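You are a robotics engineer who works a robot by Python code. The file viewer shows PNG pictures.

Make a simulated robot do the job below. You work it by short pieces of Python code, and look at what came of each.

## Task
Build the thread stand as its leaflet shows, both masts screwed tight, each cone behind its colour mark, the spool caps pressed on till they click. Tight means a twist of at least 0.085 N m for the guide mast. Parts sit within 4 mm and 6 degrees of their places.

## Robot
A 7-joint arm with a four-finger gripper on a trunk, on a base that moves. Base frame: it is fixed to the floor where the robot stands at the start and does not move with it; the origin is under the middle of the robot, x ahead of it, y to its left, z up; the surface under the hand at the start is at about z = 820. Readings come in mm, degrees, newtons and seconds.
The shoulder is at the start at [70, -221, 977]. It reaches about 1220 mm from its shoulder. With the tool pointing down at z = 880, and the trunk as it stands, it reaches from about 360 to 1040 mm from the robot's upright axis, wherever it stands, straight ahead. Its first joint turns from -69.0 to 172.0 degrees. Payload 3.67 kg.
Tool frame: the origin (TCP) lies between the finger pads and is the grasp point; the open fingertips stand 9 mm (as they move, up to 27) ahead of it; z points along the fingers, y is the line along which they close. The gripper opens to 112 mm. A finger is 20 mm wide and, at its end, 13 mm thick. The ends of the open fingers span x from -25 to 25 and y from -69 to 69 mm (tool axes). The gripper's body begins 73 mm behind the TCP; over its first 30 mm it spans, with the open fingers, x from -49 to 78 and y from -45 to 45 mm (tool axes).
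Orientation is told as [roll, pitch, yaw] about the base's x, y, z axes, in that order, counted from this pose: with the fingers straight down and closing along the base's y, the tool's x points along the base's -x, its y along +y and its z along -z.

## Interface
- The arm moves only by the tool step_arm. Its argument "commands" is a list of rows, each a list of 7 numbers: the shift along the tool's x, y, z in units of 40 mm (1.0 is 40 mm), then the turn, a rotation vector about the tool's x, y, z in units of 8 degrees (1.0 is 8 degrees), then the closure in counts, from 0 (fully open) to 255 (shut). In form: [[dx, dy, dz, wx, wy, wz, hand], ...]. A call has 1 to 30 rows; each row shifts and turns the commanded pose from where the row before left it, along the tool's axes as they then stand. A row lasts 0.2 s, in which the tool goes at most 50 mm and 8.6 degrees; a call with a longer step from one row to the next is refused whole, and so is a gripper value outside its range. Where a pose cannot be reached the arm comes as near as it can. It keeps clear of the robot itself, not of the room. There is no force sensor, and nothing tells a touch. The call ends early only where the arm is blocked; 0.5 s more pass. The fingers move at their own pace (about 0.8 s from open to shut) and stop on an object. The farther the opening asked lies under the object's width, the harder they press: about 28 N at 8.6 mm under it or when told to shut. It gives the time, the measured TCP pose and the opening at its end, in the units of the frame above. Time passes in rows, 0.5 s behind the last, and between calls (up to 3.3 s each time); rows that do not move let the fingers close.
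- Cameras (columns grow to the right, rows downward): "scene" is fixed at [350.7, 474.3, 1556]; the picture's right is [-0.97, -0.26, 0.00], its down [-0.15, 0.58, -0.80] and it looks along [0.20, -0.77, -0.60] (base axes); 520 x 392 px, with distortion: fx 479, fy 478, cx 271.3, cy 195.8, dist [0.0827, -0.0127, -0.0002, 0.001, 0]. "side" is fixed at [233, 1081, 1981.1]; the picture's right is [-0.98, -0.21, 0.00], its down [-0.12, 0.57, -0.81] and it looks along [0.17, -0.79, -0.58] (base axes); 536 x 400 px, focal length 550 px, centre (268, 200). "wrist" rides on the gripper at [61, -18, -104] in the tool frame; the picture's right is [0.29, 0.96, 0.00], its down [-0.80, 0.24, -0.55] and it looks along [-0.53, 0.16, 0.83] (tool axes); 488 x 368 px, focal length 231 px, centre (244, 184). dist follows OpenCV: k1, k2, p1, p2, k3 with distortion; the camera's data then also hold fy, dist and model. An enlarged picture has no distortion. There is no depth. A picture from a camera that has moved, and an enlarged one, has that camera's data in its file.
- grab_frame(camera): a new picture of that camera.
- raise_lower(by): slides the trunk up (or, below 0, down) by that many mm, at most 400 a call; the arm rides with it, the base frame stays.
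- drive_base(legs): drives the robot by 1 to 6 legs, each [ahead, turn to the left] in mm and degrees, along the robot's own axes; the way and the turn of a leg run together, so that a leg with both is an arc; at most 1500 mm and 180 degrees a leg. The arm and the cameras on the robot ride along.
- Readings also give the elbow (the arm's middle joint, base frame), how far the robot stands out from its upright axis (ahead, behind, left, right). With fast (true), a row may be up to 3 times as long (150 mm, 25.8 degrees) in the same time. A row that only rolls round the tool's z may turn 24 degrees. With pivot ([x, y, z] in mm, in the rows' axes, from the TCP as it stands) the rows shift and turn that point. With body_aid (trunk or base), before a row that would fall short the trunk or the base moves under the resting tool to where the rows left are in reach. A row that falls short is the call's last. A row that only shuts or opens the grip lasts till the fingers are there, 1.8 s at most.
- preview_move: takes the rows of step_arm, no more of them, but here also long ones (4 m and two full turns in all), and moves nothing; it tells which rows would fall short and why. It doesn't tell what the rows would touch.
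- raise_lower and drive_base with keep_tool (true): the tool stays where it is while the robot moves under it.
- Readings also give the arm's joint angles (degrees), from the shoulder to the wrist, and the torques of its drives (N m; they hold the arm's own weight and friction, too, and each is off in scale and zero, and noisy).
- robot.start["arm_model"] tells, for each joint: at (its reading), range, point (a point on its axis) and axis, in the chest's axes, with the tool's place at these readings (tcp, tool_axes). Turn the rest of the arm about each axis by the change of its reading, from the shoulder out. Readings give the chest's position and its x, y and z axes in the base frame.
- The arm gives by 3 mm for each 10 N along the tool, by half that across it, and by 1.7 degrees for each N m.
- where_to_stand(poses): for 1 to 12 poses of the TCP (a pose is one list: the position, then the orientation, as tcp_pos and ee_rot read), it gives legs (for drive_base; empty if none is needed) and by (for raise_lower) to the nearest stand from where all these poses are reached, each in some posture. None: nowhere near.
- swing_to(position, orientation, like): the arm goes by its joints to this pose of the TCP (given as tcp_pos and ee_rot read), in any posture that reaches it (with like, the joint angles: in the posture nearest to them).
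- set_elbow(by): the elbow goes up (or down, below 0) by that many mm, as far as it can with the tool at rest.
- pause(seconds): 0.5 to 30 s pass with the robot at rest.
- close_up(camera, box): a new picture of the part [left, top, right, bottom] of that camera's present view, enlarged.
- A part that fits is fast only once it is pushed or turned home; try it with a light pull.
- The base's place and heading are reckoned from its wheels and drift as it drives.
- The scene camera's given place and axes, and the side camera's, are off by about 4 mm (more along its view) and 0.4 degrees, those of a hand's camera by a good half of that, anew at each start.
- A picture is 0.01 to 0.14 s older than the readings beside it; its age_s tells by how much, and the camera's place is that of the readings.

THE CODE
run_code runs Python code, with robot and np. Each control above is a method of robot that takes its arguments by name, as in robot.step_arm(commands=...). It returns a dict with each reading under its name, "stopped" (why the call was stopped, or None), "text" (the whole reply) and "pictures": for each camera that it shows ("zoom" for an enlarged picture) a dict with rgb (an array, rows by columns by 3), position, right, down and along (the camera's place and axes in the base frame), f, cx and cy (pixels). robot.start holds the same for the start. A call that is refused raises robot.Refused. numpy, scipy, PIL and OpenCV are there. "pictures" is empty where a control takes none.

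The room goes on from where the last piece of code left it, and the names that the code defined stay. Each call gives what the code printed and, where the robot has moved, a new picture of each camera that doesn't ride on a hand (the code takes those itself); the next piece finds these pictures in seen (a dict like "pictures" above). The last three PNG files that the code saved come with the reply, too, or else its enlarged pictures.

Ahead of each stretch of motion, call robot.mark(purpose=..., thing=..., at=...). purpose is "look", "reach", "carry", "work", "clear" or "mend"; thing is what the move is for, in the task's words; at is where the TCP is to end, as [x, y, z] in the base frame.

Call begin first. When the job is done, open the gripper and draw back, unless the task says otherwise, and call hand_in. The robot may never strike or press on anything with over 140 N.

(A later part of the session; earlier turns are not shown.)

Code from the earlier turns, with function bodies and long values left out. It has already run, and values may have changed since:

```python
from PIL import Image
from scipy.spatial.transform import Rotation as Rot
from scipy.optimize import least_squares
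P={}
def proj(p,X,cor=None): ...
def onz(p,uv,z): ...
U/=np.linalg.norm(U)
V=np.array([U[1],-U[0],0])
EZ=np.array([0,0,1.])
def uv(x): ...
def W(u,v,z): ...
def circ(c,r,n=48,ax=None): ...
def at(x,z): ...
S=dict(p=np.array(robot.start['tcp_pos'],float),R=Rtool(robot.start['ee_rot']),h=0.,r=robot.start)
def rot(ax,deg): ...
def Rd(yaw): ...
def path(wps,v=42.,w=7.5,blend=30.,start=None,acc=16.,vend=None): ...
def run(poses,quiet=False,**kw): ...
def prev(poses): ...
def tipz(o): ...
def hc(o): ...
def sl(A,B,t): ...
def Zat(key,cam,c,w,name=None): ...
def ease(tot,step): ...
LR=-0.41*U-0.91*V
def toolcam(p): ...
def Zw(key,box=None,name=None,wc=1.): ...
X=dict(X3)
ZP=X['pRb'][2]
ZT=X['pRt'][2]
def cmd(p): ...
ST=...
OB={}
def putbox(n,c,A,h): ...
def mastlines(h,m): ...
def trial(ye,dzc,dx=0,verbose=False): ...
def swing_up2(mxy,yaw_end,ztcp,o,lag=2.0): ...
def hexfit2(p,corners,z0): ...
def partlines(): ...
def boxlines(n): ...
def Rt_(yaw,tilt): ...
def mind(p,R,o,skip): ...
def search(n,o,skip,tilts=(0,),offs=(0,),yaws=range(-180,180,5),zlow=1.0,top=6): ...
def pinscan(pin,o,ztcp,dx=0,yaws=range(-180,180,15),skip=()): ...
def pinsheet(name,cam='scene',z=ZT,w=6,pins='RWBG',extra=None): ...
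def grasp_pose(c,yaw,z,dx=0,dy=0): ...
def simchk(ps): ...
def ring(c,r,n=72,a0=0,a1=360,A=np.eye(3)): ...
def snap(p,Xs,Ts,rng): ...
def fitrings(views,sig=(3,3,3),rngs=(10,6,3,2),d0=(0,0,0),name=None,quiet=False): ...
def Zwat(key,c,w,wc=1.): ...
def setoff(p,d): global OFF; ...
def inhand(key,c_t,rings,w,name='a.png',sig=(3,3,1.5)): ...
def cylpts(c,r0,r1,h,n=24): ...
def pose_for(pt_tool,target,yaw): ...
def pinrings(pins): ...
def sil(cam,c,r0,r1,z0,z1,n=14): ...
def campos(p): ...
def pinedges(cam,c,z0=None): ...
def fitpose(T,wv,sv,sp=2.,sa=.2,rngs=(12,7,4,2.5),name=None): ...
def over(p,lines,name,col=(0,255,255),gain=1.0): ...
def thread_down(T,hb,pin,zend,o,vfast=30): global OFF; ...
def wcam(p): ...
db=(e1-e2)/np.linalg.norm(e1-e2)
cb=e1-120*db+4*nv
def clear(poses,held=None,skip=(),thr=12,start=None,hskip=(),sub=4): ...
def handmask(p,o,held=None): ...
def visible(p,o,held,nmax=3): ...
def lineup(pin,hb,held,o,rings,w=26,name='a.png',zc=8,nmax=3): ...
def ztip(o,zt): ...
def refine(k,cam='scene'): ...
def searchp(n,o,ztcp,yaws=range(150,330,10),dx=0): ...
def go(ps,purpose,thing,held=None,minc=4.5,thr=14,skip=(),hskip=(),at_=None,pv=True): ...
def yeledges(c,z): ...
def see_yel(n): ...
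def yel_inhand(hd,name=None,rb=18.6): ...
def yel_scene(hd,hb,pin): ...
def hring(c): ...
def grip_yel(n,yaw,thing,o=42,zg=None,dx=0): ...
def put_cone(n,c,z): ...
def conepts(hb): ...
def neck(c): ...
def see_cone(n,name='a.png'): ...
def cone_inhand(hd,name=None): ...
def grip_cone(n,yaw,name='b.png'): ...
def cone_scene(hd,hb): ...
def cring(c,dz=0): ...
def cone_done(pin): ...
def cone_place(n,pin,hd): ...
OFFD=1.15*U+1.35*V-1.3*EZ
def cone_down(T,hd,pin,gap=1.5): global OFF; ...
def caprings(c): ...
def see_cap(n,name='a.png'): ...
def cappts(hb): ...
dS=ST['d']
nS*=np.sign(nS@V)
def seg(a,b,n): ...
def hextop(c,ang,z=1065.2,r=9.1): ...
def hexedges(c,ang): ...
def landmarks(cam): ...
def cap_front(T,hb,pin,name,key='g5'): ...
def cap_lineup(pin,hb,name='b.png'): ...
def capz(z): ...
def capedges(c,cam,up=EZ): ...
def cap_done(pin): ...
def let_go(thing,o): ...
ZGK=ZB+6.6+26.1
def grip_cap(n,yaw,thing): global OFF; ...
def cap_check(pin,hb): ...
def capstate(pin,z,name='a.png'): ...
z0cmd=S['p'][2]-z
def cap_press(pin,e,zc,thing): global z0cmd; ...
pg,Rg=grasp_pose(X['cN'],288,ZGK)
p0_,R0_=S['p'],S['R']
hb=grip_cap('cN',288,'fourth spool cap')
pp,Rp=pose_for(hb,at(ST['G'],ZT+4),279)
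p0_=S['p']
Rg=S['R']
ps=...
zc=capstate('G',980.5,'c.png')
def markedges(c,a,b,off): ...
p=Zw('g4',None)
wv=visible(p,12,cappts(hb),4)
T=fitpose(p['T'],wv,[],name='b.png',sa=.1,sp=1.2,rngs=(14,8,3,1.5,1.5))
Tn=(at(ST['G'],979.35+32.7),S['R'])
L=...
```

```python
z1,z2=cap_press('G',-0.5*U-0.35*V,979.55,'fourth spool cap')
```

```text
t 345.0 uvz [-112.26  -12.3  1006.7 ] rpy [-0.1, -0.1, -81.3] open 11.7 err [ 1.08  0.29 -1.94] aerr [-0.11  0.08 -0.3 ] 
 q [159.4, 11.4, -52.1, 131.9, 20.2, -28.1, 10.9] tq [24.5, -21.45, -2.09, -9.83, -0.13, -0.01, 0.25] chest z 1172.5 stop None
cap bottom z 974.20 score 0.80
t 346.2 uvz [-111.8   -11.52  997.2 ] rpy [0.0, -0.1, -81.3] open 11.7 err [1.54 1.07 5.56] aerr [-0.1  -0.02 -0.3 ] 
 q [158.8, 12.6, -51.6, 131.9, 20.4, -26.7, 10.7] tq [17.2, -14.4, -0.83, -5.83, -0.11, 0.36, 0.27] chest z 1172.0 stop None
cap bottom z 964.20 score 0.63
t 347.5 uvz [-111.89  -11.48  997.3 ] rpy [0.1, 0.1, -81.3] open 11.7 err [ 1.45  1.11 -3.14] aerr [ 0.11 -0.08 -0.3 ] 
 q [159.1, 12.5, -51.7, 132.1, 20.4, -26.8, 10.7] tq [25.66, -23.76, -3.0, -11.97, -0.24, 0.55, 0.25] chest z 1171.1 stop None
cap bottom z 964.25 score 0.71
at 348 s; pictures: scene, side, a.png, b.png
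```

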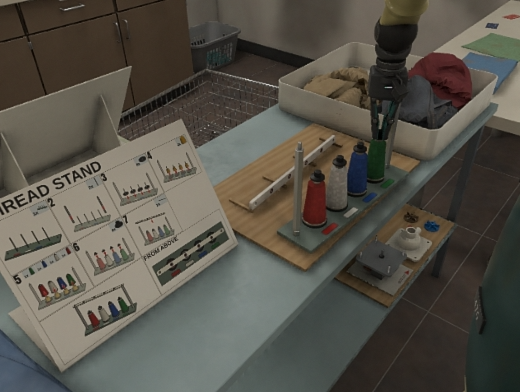

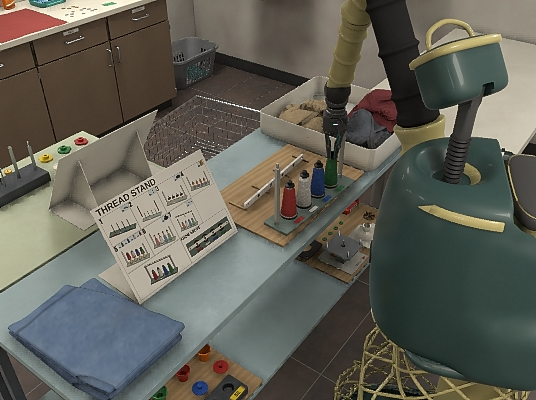

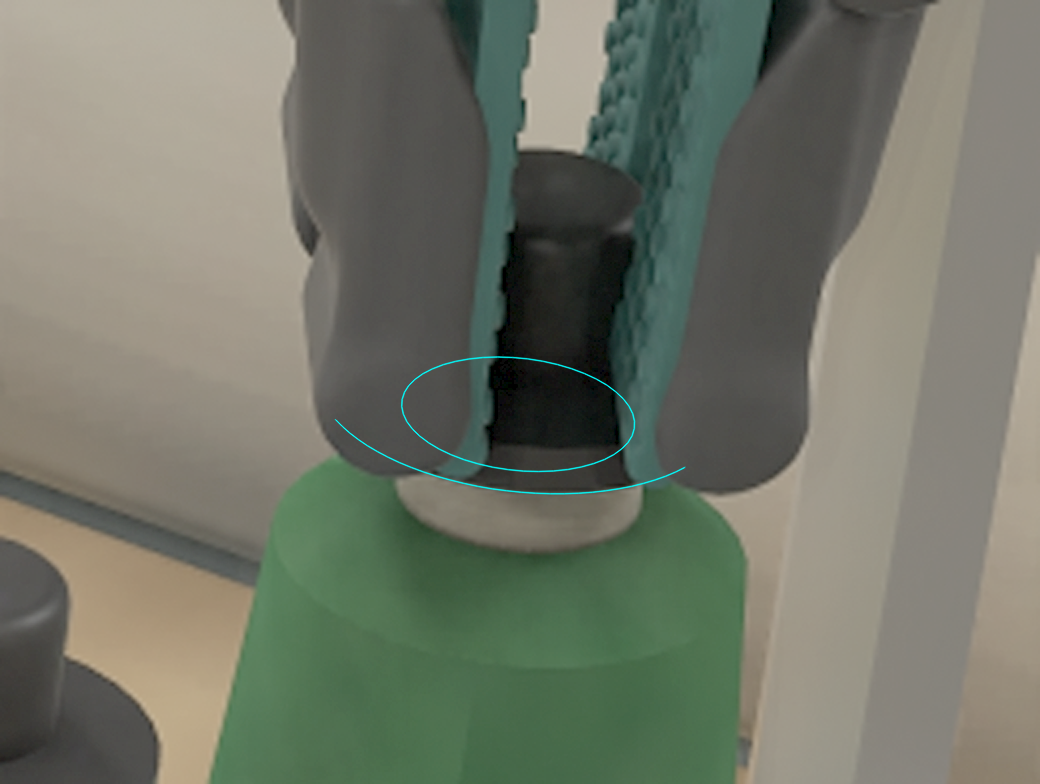

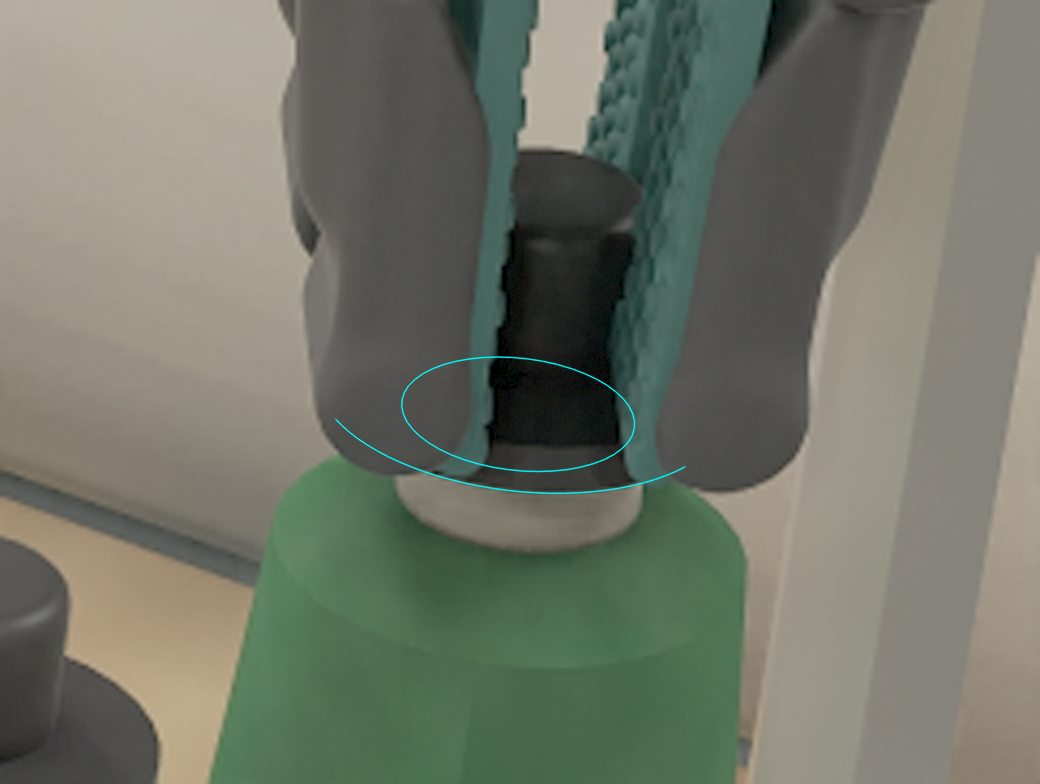

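```python
def barframe(c,d,roll):
    """axes: along, width direction, face normal (up when flat)"""
    n=np.cross(d,EZ);n*=np.sign(n@V);Q=rot(np.cross(EZ,n),roll)   # roll>0 leans the top toward +V
    return np.stack([d,Q@n,Q@EZ],1)
def baredges(c,A,side,ey=(-120,-40,40,120),holes=(-185,185)):
    f=c+side*4*A[:,2];return [ring(f+s*A[:,0],7,28,A=A) for s in ey]+[ring(f+s*A[:,0],5,24,A=A) for s in holes]
def fitbar(views,c,A,free,name=None,rngs=(12,7,4,2)):
    """views: (picture, side, eyelets, holes); free: sigmas for shift along A and turn about A"""
    x=np.zeros(6)
    def un(x): return c+A@x[:3],Rot.from_rotvec(A@np.radians(x[3:])).as_matrix()@A
    for rng in rngs:
        D=[]
        for p,side,ey,ho in views:
            rs=baredges(*un(x),side,ey,ho);Xs=np.concatenate([a for a,b in rs]);e,nr,ok=snap(p,Xs,np.concatenate([b for a,b in rs]),rng);D.append((e,nr,ok))
        def f(x):
            o=[]
            for (p,side,ey,ho),(e,nr,ok) in zip(views,D):
                Xs=np.concatenate([a for a,b in baredges(*un(x),side,ey,ho)]);o.append((((proj(p,Xs)-e)*nr).sum(1)/2)[ok])
            return np.concatenate(o)
        s=least_squares(lambda x:np.concatenate([np.arcsinh(f(x)/max(.7,rng/5))*max(.7,rng/5),2*x/np.array(free)]),x);x=s.x
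    c2,A2=un(x);print('bar centre',np.round(uv(c2),2),'holes',np.round(uv(c2+185*A2[:,0]),2),np.round(uv(c2-185*A2[:,0]),2),'x',np.round(x,2),'rms',np.round(np.median(abs(f(x))),2))
    if name:
        tiles=[]
        for p,side,ey,ho in views:
            over(p,[a for a,b in baredges(c2,A2,side,ey,ho)],'/tmp/t.bmp',gain=1.2);tiles.append(np.array(Image.open('/tmp/t.bmp').resize((520,392),Image.LANCZOS)))
        while len(tiles)%2: tiles.append(tiles[0]*0)
        Image.fromarray(np.concatenate([np.concatenate(tiles[i:i+2],1) for i in range(0,len(tiles),2)],0)).save(name)
    return c2,A2
Ab=barframe(cb,db,90);print(Ab.T@V,Ab.T@EZ)
vs=[(Zat('r%d'%i,'scene',cb+s*db,10),-1,(s,) if abs(s)<150 else (),(s,) if abs(s)>150 else ()) for i,s in enumerate((185,120,-120,-185))]
cb,Ab=fitbar(vs,cb,Ab,(3,.02,3,.02,1,.02),'a.png');db=Ab[:,0]
```

```text
[-0.06  0.    1.  ] [ 0. -1.  0.]
bar centre [-13.8  161.23 850.4 ] holes [170.9  150.69 850.41] [-198.5   171.77  850.39] x [-0.3   0.   -0.16  0.    0.17  0.  ] rms 0.24
at 348 s; pictures: a.png
```

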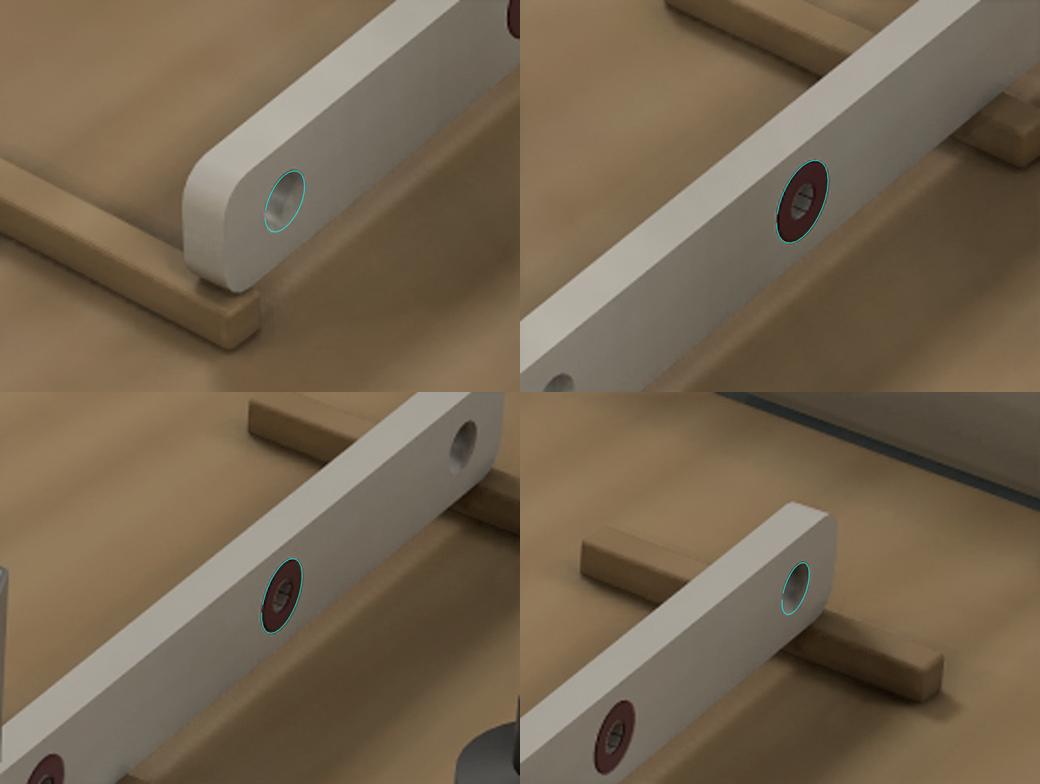

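```python
let_go('fourth spool cap',28);cap_done('G')
putbox('bar',cb,Ab,[199.3,11,4])
yb=np.degrees(np.arctan2(db[1],db[0]))+180;print(yb,tipz(8))
OFF=OFFD.copy()
pg,Rg=grasp_pose(cb,yb,852.4+tipz(8));p0_,R0_=S['p'],S['R']
ps=path([(p0_+26*EZ+2*U,R0_,hc(28),None,10),(W(-92,72,1024),Rd(270),hc(26),None,40),(pg+75*EZ-4*V,Rg,hc(24),None,35),(pg+16*EZ,Rg,hc(24),24,0)],blend=30)
m=clear(ps,thr=14);simchk(ps);assert m>4
robot.mark(purpose='mend',thing='guide bar, to lay it flat again',at=list(pg))
r=run(ps)
p=Zwat('g1',at(cb,861.4),60);top=at(cb,861.4);nb=Ab[:,2]
d=fitrings([(p,[seg(top+s*3.9*nb-25*db,top+s*3.9*nb+45*db,24) for s in (1,-1)])],sig=(3,3,.05),name='a.png');print('across',d@nb,uv(p['T'][0])-uv(S['p']))
```

```text
249.24323816603925 25.508463244965625
near: h-capG:6.5@0 h-mastG:8.4@0 h-bar:10.0@10 h-pinG:11.4@0 h-coneG:13.5@0
n 11 qmin [136.   6. -53. 114.  20. -36.  11.] qmax [160.  11. -37. 132.  41. -28.  41.] end (array([136.,   9., -37., 114.,  41., -31.,  40.]), 'elbow', array([ 164.,  -43., 1515.]), 'LOS', [188, 186]) lowest elbow 1515
t 351.3 uvz [-15.05 162.57 894.8 ] rpy [0.0, -0.1, -111.0] open 24.1 err [-0.1   2.69 -0.41] aerr [-0.09  0.04 -0.24] 
 q [135.1, 8.9, -37.4, 113.9, 41.3, -30.9, 40.7] tq [41.75, -14.43, -5.61, -9.29, -0.17, 0.03, 0.23] chest z 1171.4 stop None
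shift uvz [-0.07 -0.51  0.  ] inliers 31 of 48
across -0.5146139166158584 [ 0.5   2.37 -1.61]
at 351 s; pictures: scene, side, a.png
```

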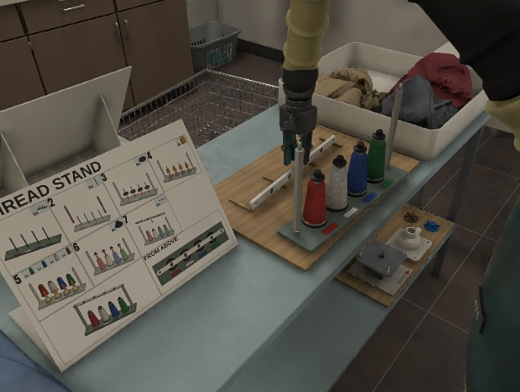

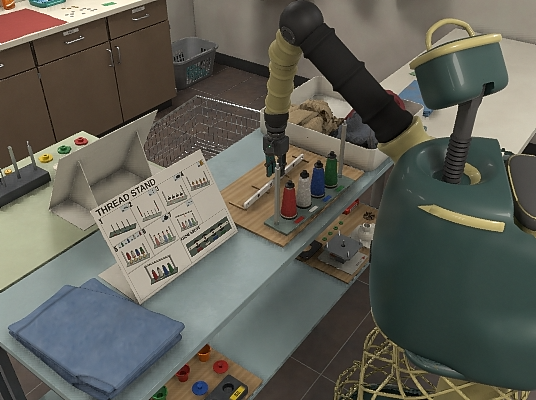

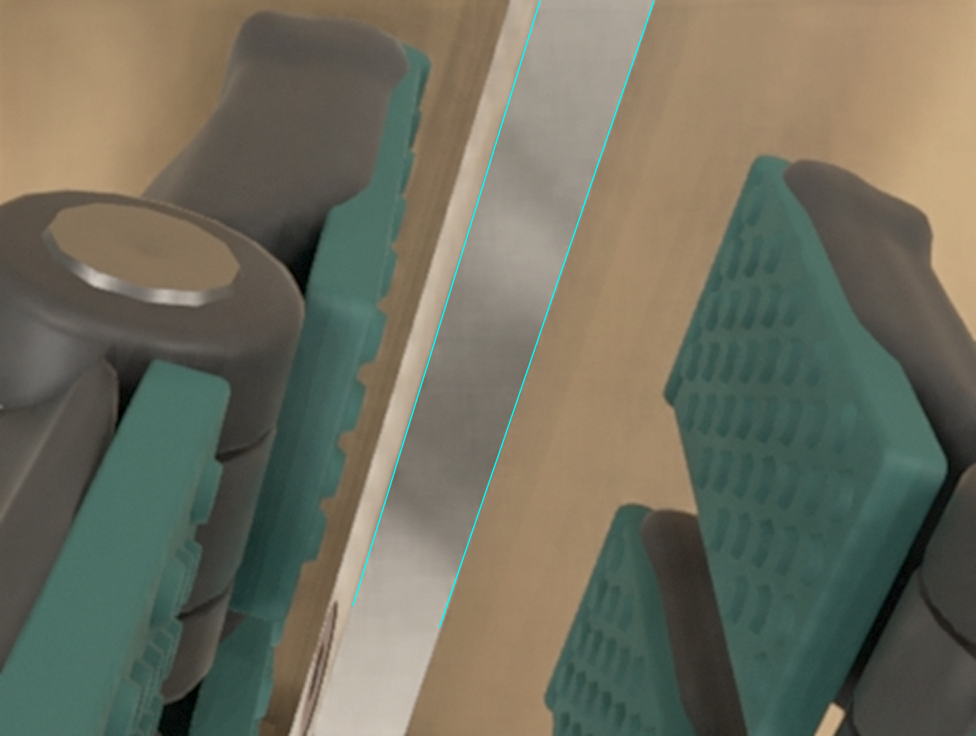

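```python
OFF=0.6*U+2.4*V-1.4*EZ
pg,Rg=grasp_pose(cb,yb,852.4+tipz(8))
robot.mark(purpose='mend',thing='guide bar, to lay it flat again',at=list(pg))
r=run(path([(pg,Rg,hc(22),8)])+[(pg,Rg,255)]);assert 6<r['opening']<9
piv=cb-4*nb-11*EZ;pt_=Rg.T@(piv-(pg+OFF));axb=np.cross(EZ,-nb);piv1=piv+24*nb
barpts=(np.array([cb+Ab@[a,b,c_] for a in np.linspace(-199,199,41) for b in (-11,11) for c_ in (-4,4)])-(pg+OFF))@Rg
OB.pop('bar')
ps=[]
for t in ease(1,0.16):
    R=rot(axb,27*t)@Rg;ps.append((cmd(piv+(piv1-piv)*t+EZ*(5*np.sin(np.pi*t)**.7*(t<1)+0.6*t)-R@pt_),R,255))
clear(ps,held=(barpts,8),thr=16);simchk(ps)
clear([(ps[-1][0],ps[-1][1],hc(52))],start=ps[-1],thr=16)
pv=prev(ps);assert 'every row' in pv['text']
robot.mark(purpose='mend',thing='lay the guide bar flat on its rests',at=list(ps[-1][0]))
r=run(ps)
p=Zat('g5','scene',piv1,35,'a.png');p=Zat('g6','scene',piv1+185*db,15,'b.png');p=Zat('g7','scene',piv1-185*db,15,'c.png')
```

```text
t 352.8 uvz [-14.39 160.85 877.4 ] rpy [0.0, 0.1, -110.9] open 8.0 err [ 0.01  2.02 -1.91] aerr [ 0.09 -0.04 -0.14] 
 q [134.2, 10.3, -36.2, 113.8, 41.8, -29.2, 40.0] tq [42.31, -15.23, -5.51, -9.07, -0.1, -0.03, 0.32] chest z 1171.4 stop None
near: p-rest-208:0.4@0 p-rest183:0.4@0 p-rest55:0.4@0 p-rest-79:1.1@8 p-board:8.3@0 h-board:14.3@8
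n 9 qmin [135.  11. -36. 115.  38. -27.  24.] qmax [156.  42. -24. 126.  46.  18.  39.] end (array([156.,  42., -24., 126.,  38.,  18.,  24.]), 'elbow', array([-147., -116., 1502.]), 'LOS', [162, 160]) lowest elbow 1502
near: h-board:4.3@0
every row is in reach
t 355.0 uvz [-13.87 167.41 875.6 ] rpy [26.8, 0.2, -111.0] open 8.0 err [ 0.18  2.51 -1.93] aerr [ 0.26  0.12 -0.24] 
 q [155.6, 42.4, -23.8, 125.7, 39.9, 18.0, 22.2] tq [28.47, -32.16, 8.07, -6.73, -0.31, 0.29, 0.26] chest z 1174.0 stop None
at 355 s; pictures: scene, side, a.png, b.png, c.png
```

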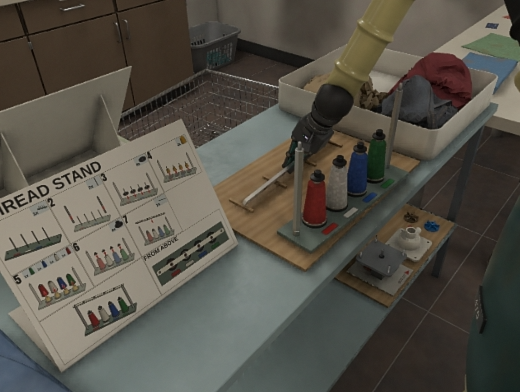

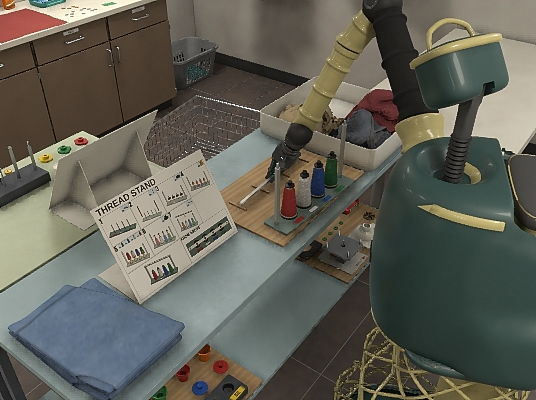

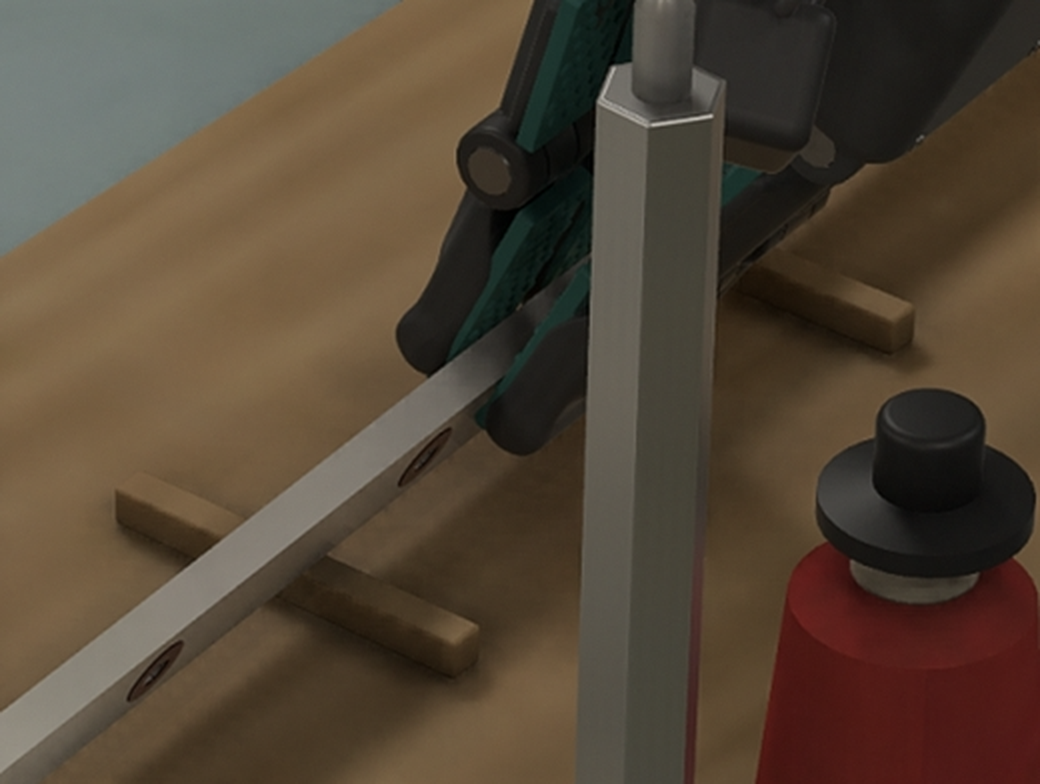

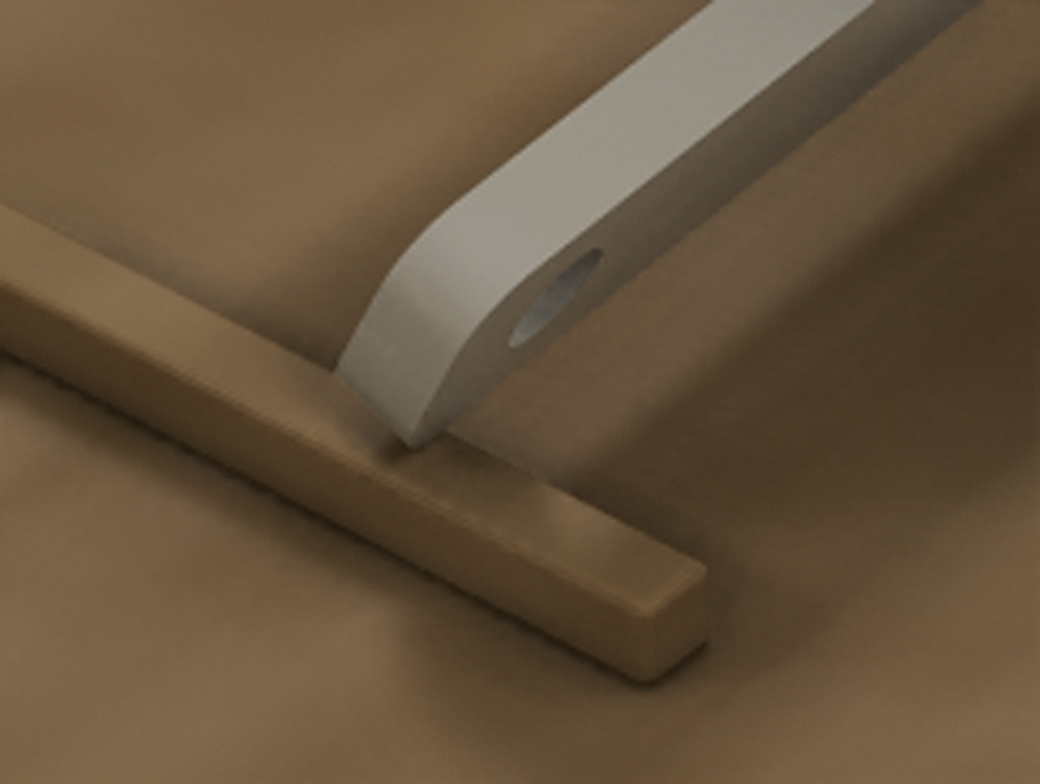

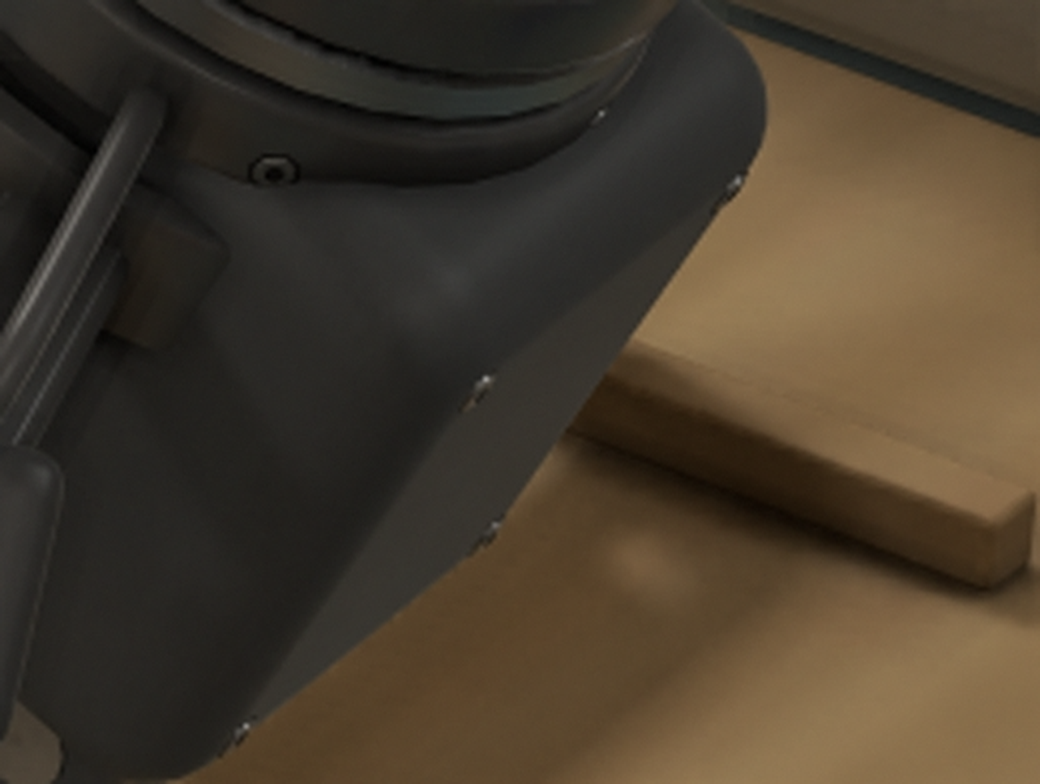

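```python
robot.mark(purpose='mend',thing='lay the guide bar flat on its rests',at=list(S['p']))
r=run([(S['p'],S['R'],hc(o)) for o in (14,23,33,43,52)])
p=Zat('g5','scene',piv1+60*db,45,'a.png');p=Zw('g3',None,'b.png')
```

```text
t 357.4 uvz [-13.61 167.51 876.6 ] rpy [27.0, -0.1, -111.0] open 51.7 err [ 0.44  2.61 -0.93] aerr [-0.09  0.04 -0.24] 
 q [155.7, 42.6, -23.8, 125.8, 39.6, 18.4, 22.2] tq [28.72, -31.04, 7.74, -6.24, -0.28, 0.3, 0.26] chest z 1174.0 stop None
at 357 s; pictures: scene, side, a.png, b.png
```

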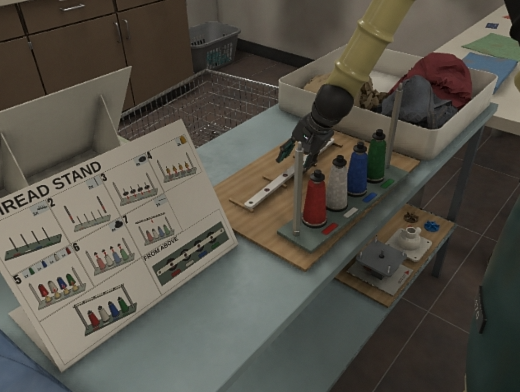

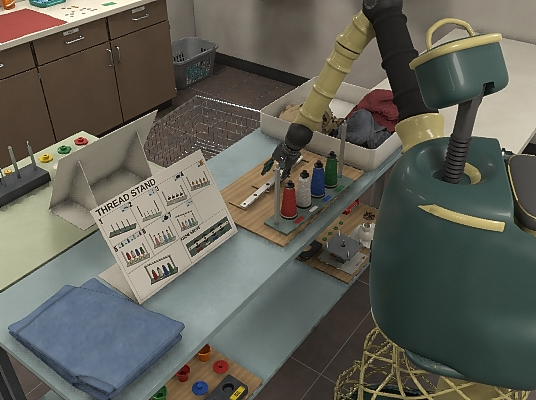

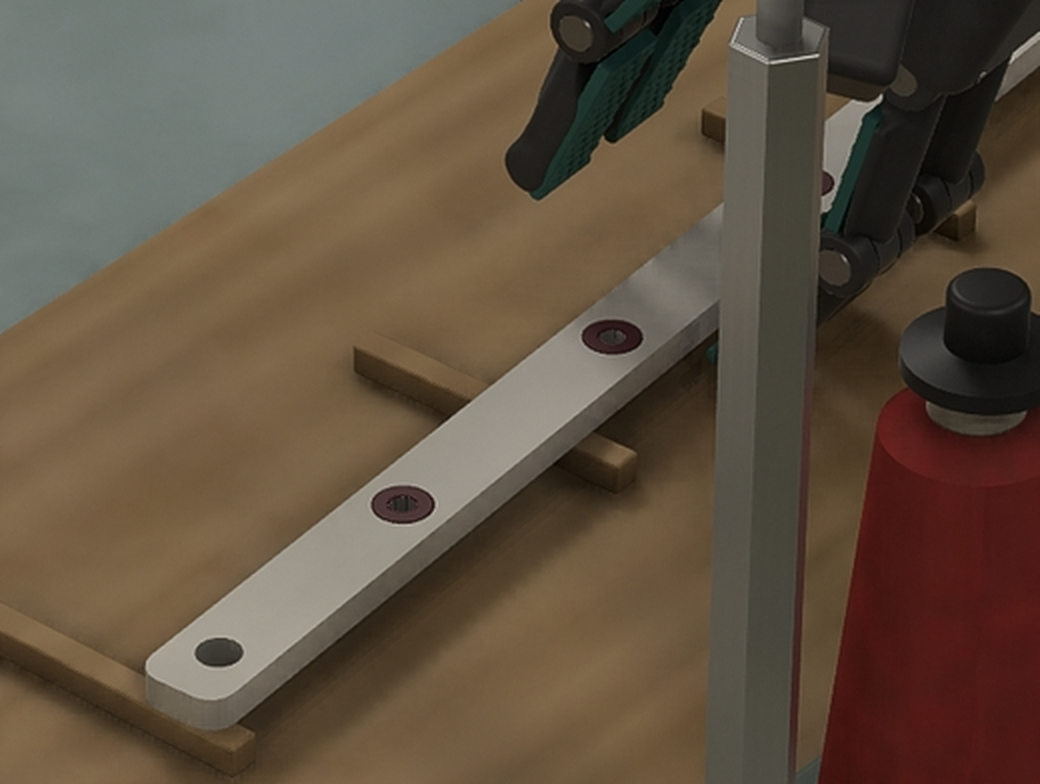

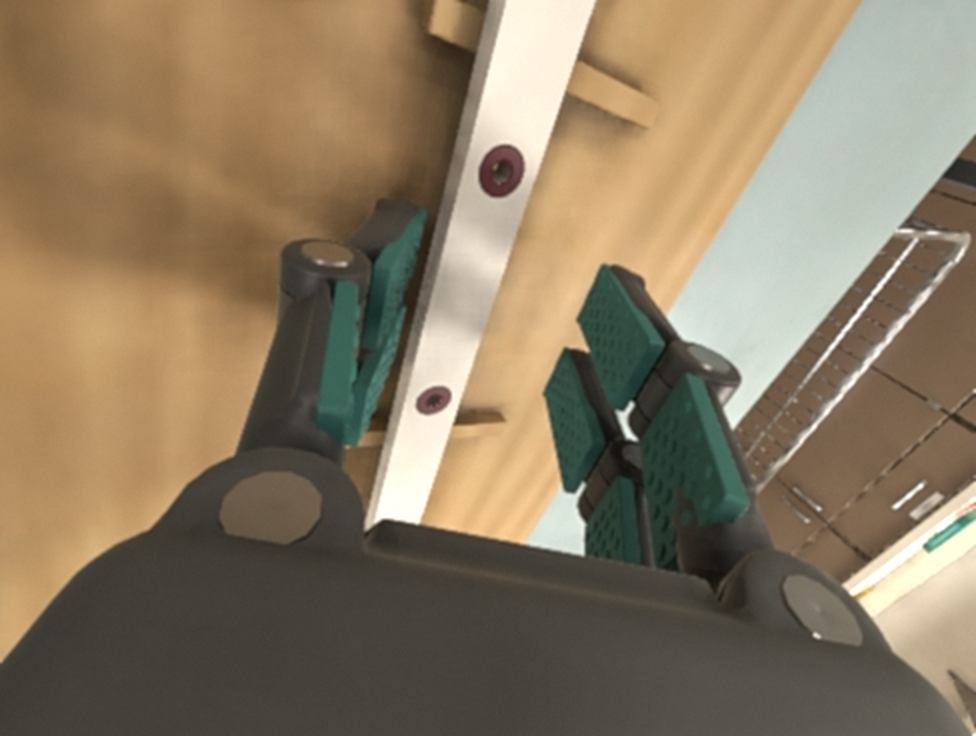

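```python
h1=onz(P['g5'],(219,652),847.4);e2=onz(P['g5'],(612,337),847.4);db=(h1-e2)/np.linalg.norm(h1-e2);cb=at(h1-185*db,843.4);Ab=barframe(cb,db,0);print(uv(cb),np.linalg.norm(h1-e2))
vs=[(Zat('r%d'%i,'scene',cb+s*db,10),1,(s,) if abs(s)<150 else (),(s,) if abs(s)>150 else ()) for i,s in enumerate((185,120,40))]
cb,Ab=fitbar(vs,cb,Ab,(3,3,.02,.02,.02,1),'a.png');db=Ab[:,0];putbox('bar',cb,Ab,[199.3,11,4])
yb=np.degrees(np.arctan2(db[1],db[0]))+180;print(yb)
OFF=0.5*U+2.2*V-1.4*EZ
pg,Rg=grasp_pose(cb,yb,837.4+tipz(22))
p0_,R0_=S['p'],S['R'];f0=p0_+R0_[:,2]*25.5;f1=pg+Rg[:,2]*25.5
ps=[]
for t in ease(1,0.17):
    R=sl(R0_,Rg,t);ps.append((f0+(f1-f0)*t+EZ*3*np.sin(np.pi*t)-R[:,2]*25.5,R,hc(52-16*t**2)))
clear(ps,thr=14);simchk(ps);prev(ps);
```

```text
[-13.63 171.22 843.4 ] 145.01585619420013
bar centre [-13.72 171.29 843.4 ] holes [171.03 161.5  843.39] [-198.46  181.07  843.41] x [-0.09  0.06  0.   -0.   -0.    0.  ] rms 0.25
249.00825880927306
near: h-board:4.5@0 h-bar:4.8@0
n 8 qmin [131.   8. -38. 112.  41. -31.  22.] qmax [155.  41. -24. 125.  52.  16.  35.] end (array([131.,   8., -38., 112.,  48., -31.,  35.]), 'elbow', array([ 180.,  -19., 1485.]), 'LOS', [186, 185]) lowest elbow 1485
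every row is in reach
at 357 s; pictures: scene, side, a.png
```

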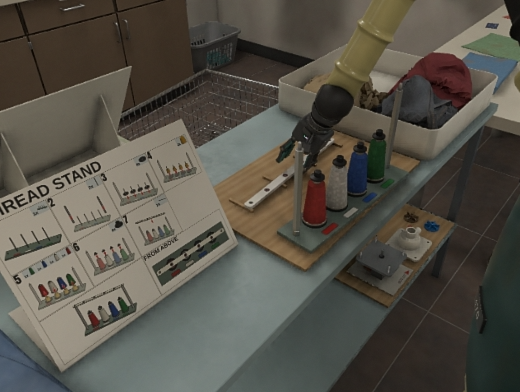

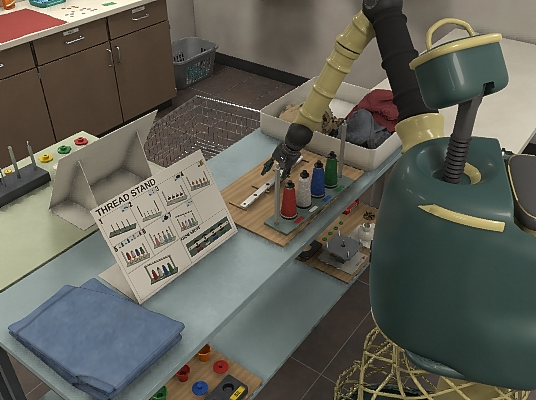

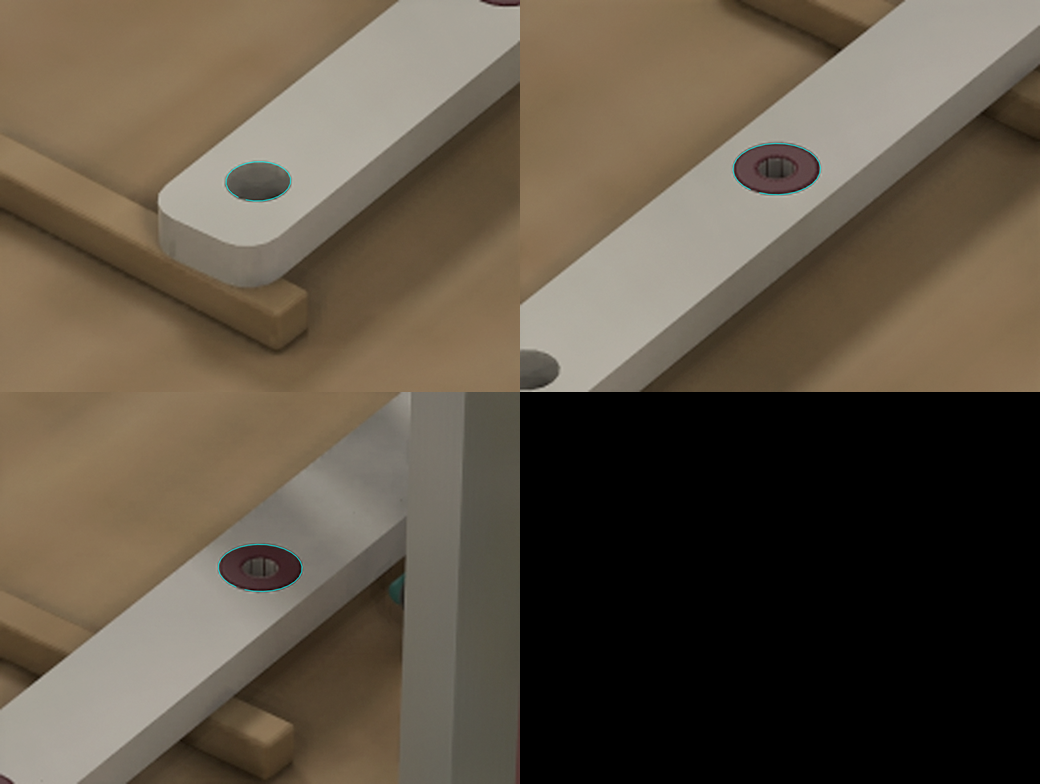

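```python
robot.mark(purpose='reach',thing='guide bar',at=list(pg))
r=run(ps+[(pg,Rg,hc(36)),(pg,Rg,255)]);assert 19<r['opening']<23.5
def bar_inhand(ct,At,name):
    p=Zw('g3',None);q=toolcam(p);vs=[]
    for s in (40,-40):
        x,y=proj(q,ct+s*At[:,0]+4*At[:,2])/2;w=42;y=np.clip(y,32,336)
        vs.append((toolcam(Zw('r',[round(x-w),round(y-w*.754),round(x+w),round(y+w*.754)])),1,(s,),()))
    return fitbar(vs,ct,At,(3,2,1.5,.3,.3,.3),name,rngs=(14,8,4,2))
ct=Rg.T@(cb-(pg+OFF));At=Rg.T@Ab
ct,At=bar_inhand(ct,At,'a.png');print(ct,At)
vs=[(Zat('r%d'%i,'scene',cb+s*db,10),1,(s,) if abs(s)<150 else (),(s,) if abs(s)>150 else ()) for i,s in enumerate((185,120,-120,-185))]
cb,Ab=fitbar(vs,cb,Ab,(3,3,.02,.02,.02,1),'b.png');db=Ab[:,0]
```

```text
t 360.1 uvz [-12.23 172.81 864.8 ] rpy [-0.2, 0.2, -111.3] open 22.2 err [ 1.98  3.73 -0.45] aerr [ 0.26  0.11 -0.31] 
 q [131.0, 9.1, -37.0, 112.1, 46.6, -31.0, 37.1] tq [43.09, -15.77, -6.58, -8.34, 0.05, 0.17, 0.23] chest z 1173.0 stop None
bar centre [ 277.74 -586.24   20.67] holes [ 352.75 -417.13   21.47] [ 202.74 -755.35   19.87] x [-1.34 -0.02 -0.22  0.02 -0.25  0.1 ] rms 0.32
[-1.34 -0.02 20.67] [[ 1.  0.  0.]
 [-0.  1.  0.]
 [ 0.  0. -1.]]
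bar centre [-13.86 172.09 843.4 ] holes [170.89 162.62 843.39] [-198.62  181.56  843.41] x [-0.19  0.8   0.   -0.    0.   -0.1 ] rms 0.25
at 360 s; pictures: scene, side, a.png, b.png
```

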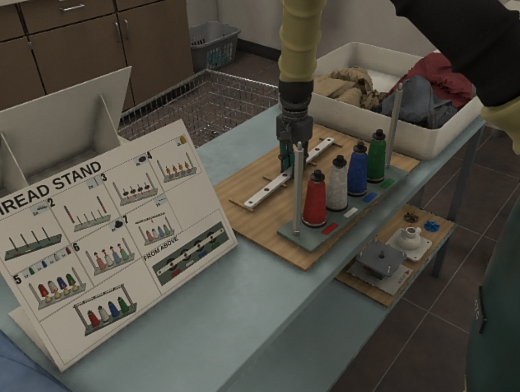

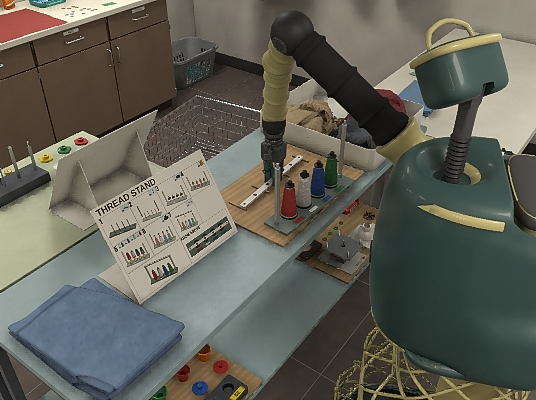

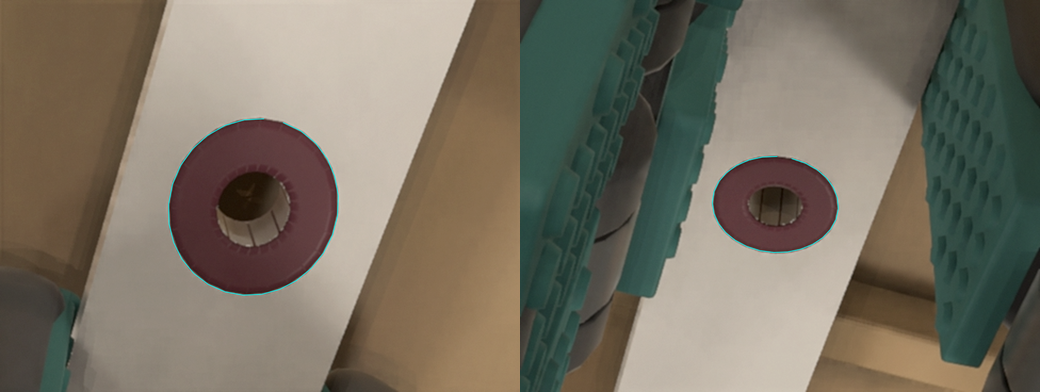

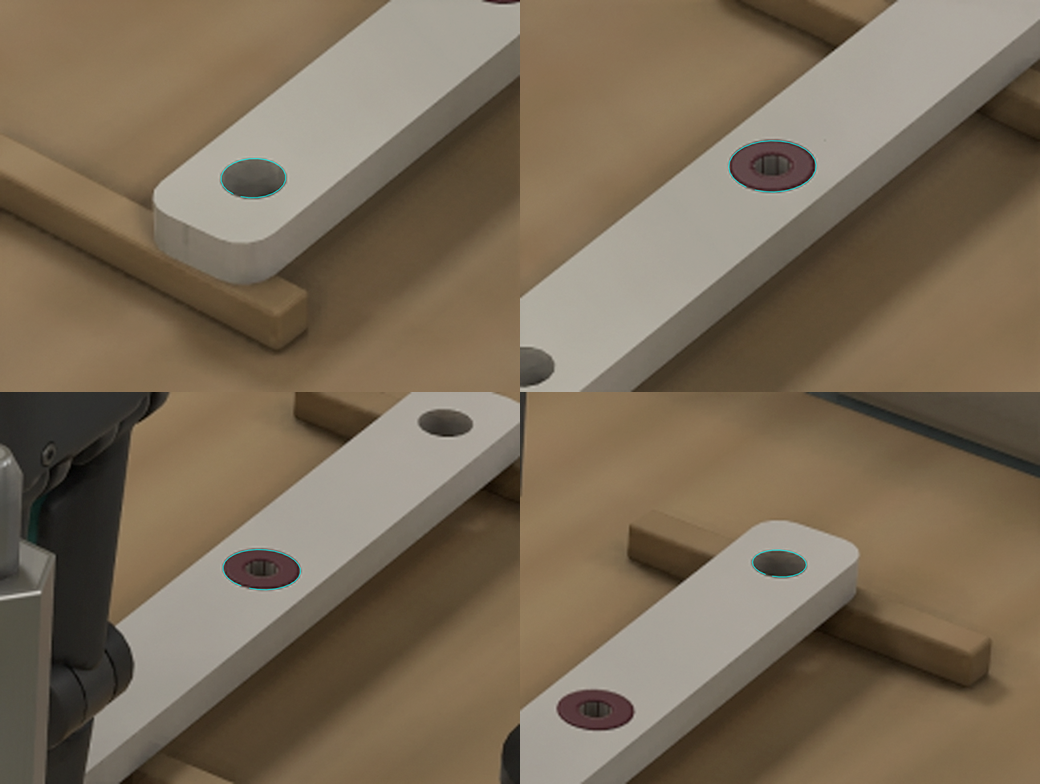

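```python
OB.pop('bar');At=S['R'].T@Ab
barpts=np.array([ct+At@[a,b,c_] for a in np.linspace(-199,199,81) for b in (-11,0,11) for c_ in (-4,4)])
mid=(ST['sR']+ST['sG'])/2;At_goal=barframe(mid,dS,0)
Rp=At_goal@At.T;print(np.linalg.det(Rp),np.degrees(Rot.from_matrix(Rp@Rd(242.29).T).as_rotvec()))
OFF=OFFD+0.3*V
pp=cmd(at(mid,1081.4+9)-Rp@ct);p0_=S['p'];Rg=S['R']
ps=path([(p0_+50*EZ,Rg,255,25,25),(at(pp+105*V,pp[2]+16),Rp,255,36,50),(pp+22*EZ,Rp,255,28,14),(pp,Rp,255,9)],blend=45,acc=11)
r=go(ps,'carry','guide bar onto the two masts',held=(barpts,22.2),minc=2.5,thr=20)
cb=S['p']+OFF+S['R']@ct;Ab=S['R']@At
ct2,At2=bar_inhand(ct,np.diag([1,1,-1.]),None);print(ct2)
vs=[(Zat('r%d'%i,'scene',cb+s*dS,11),1,(s,) if abs(s)<150 else (),(s,) if abs(s)>150 else ()) for i,s in enumerate((185,120,-120,-185))]
cb2,Ab2=fitbar(vs,cb,Ab,(1.5,1.5,1,.02,.3,.5),'a.png',rngs=(20,12,7,4,2))
print('tips',uv(ST['sR']),uv(ST['sG']))
```

```text
1.000000000000001 [ 0.  -0.   0.1]
near: p-rest-208:1.7@0 p-rest-79:1.7@0 p-rest183:1.7@0 p-rest55:1.7@0 p-mastG:5.0@16 p-mastR:5.0@16 h-board:7.9@0 p-board:9.7@0
n 17 qmin [132. -15. -53. 113.  36. -53.  37.] qmax [157.   9. -37. 133.  46. -31.  47.] end (array([156., -14., -52., 133.,  37., -48.,  43.]), 'elbow', array([ 286., -262., 1632.]), 'LOS', [201, 194]) lowest elbow 1492
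Traceback (most recent call last):
  File "code197", line 8, in <module>
    r=go(ps,'carry','guide bar onto the two masts',held=(barpts,22.2),minc=2.5,thr=20)
  File "code151", line 3, in go
    assert m>minc,'too near'
           ^^^^^^
AssertionError: too near
at 360 s; pictures: none, as the robot has not moved
```

```python
r=go(ps,'carry','guide bar onto the two masts',held=(barpts,22.2),minc=1.5,thr=20)
cb=S['p']+OFF+S['R']@ct;Ab=S['R']@At
ct2,At2=bar_inhand(ct,np.diag([1,1,-1.]),None);print(ct2)
vs=[(Zat('r%d'%i,'scene',cb+s*dS,11),1,(s,) if abs(s)<150 else (),(s,) if abs(s)>150 else ()) for i,s in enumerate((185,120,-120,-185))]
cb2,Ab2=fitbar(vs,cb,Ab,(1.5,1.5,1,.02,.3,.5),'a.png',rngs=(20,12,7,4,2))
print('tips',uv(ST['sR']),uv(ST['sG']))
p=Zw('g4',None,'b.png')
```

```text
near: p-rest-208:1.7@0 p-rest-79:1.7@0 p-rest183:1.7@0 p-rest55:1.7@0 p-mastG:5.0@16 p-mastR:5.0@16 h-board:7.9@0 p-board:9.7@0
n 17 qmin [132. -15. -53. 113.  36. -53.  37.] qmax [157.   9. -37. 133.  46. -31.  47.] end (array([156., -14., -52., 133.,  37., -48.,  43.]), 'elbow', array([ 286., -262., 1632.]), 'LOS', [201, 194]) lowest elbow 1492
t 364.0 uvz [   8.25   -1.31 1110.5 ] rpy [-0.1, -0.1, -117.9] open 22.2 err [ 0.    3.41 -1.87] aerr [-0.04  0.14 -0.29] 
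 q [155.9, -13.6, -51.5, 132.9, 37.3, -48.2, 43.7] tq [28.46, -4.91, -6.47, -12.44, 0.03, 0.01, 0.21] chest z 1173.3 stop None
bar centre [ 277.73 -586.24   20.66] holes [ 352.82 -417.16   21.5 ] [ 202.65 -755.31   19.82] x [-0.   -0.01  0.    0.02 -0.26  0.08] rms 0.31
[-1.34 -0.03 20.66]
bar centre [   8.25   -2.13 1091.18] holes [ 192.84   10.13 1090.77] [-176.35  -14.39 1091.59] x [ 0.25  1.03  0.78 -0.   -0.13 -0.11] rms 0.26
tips [192.68   8.72   0.  ] [-176.56  -15.07    0.  ]
at 364 s; pictures: scene, side, a.png, b.png
```

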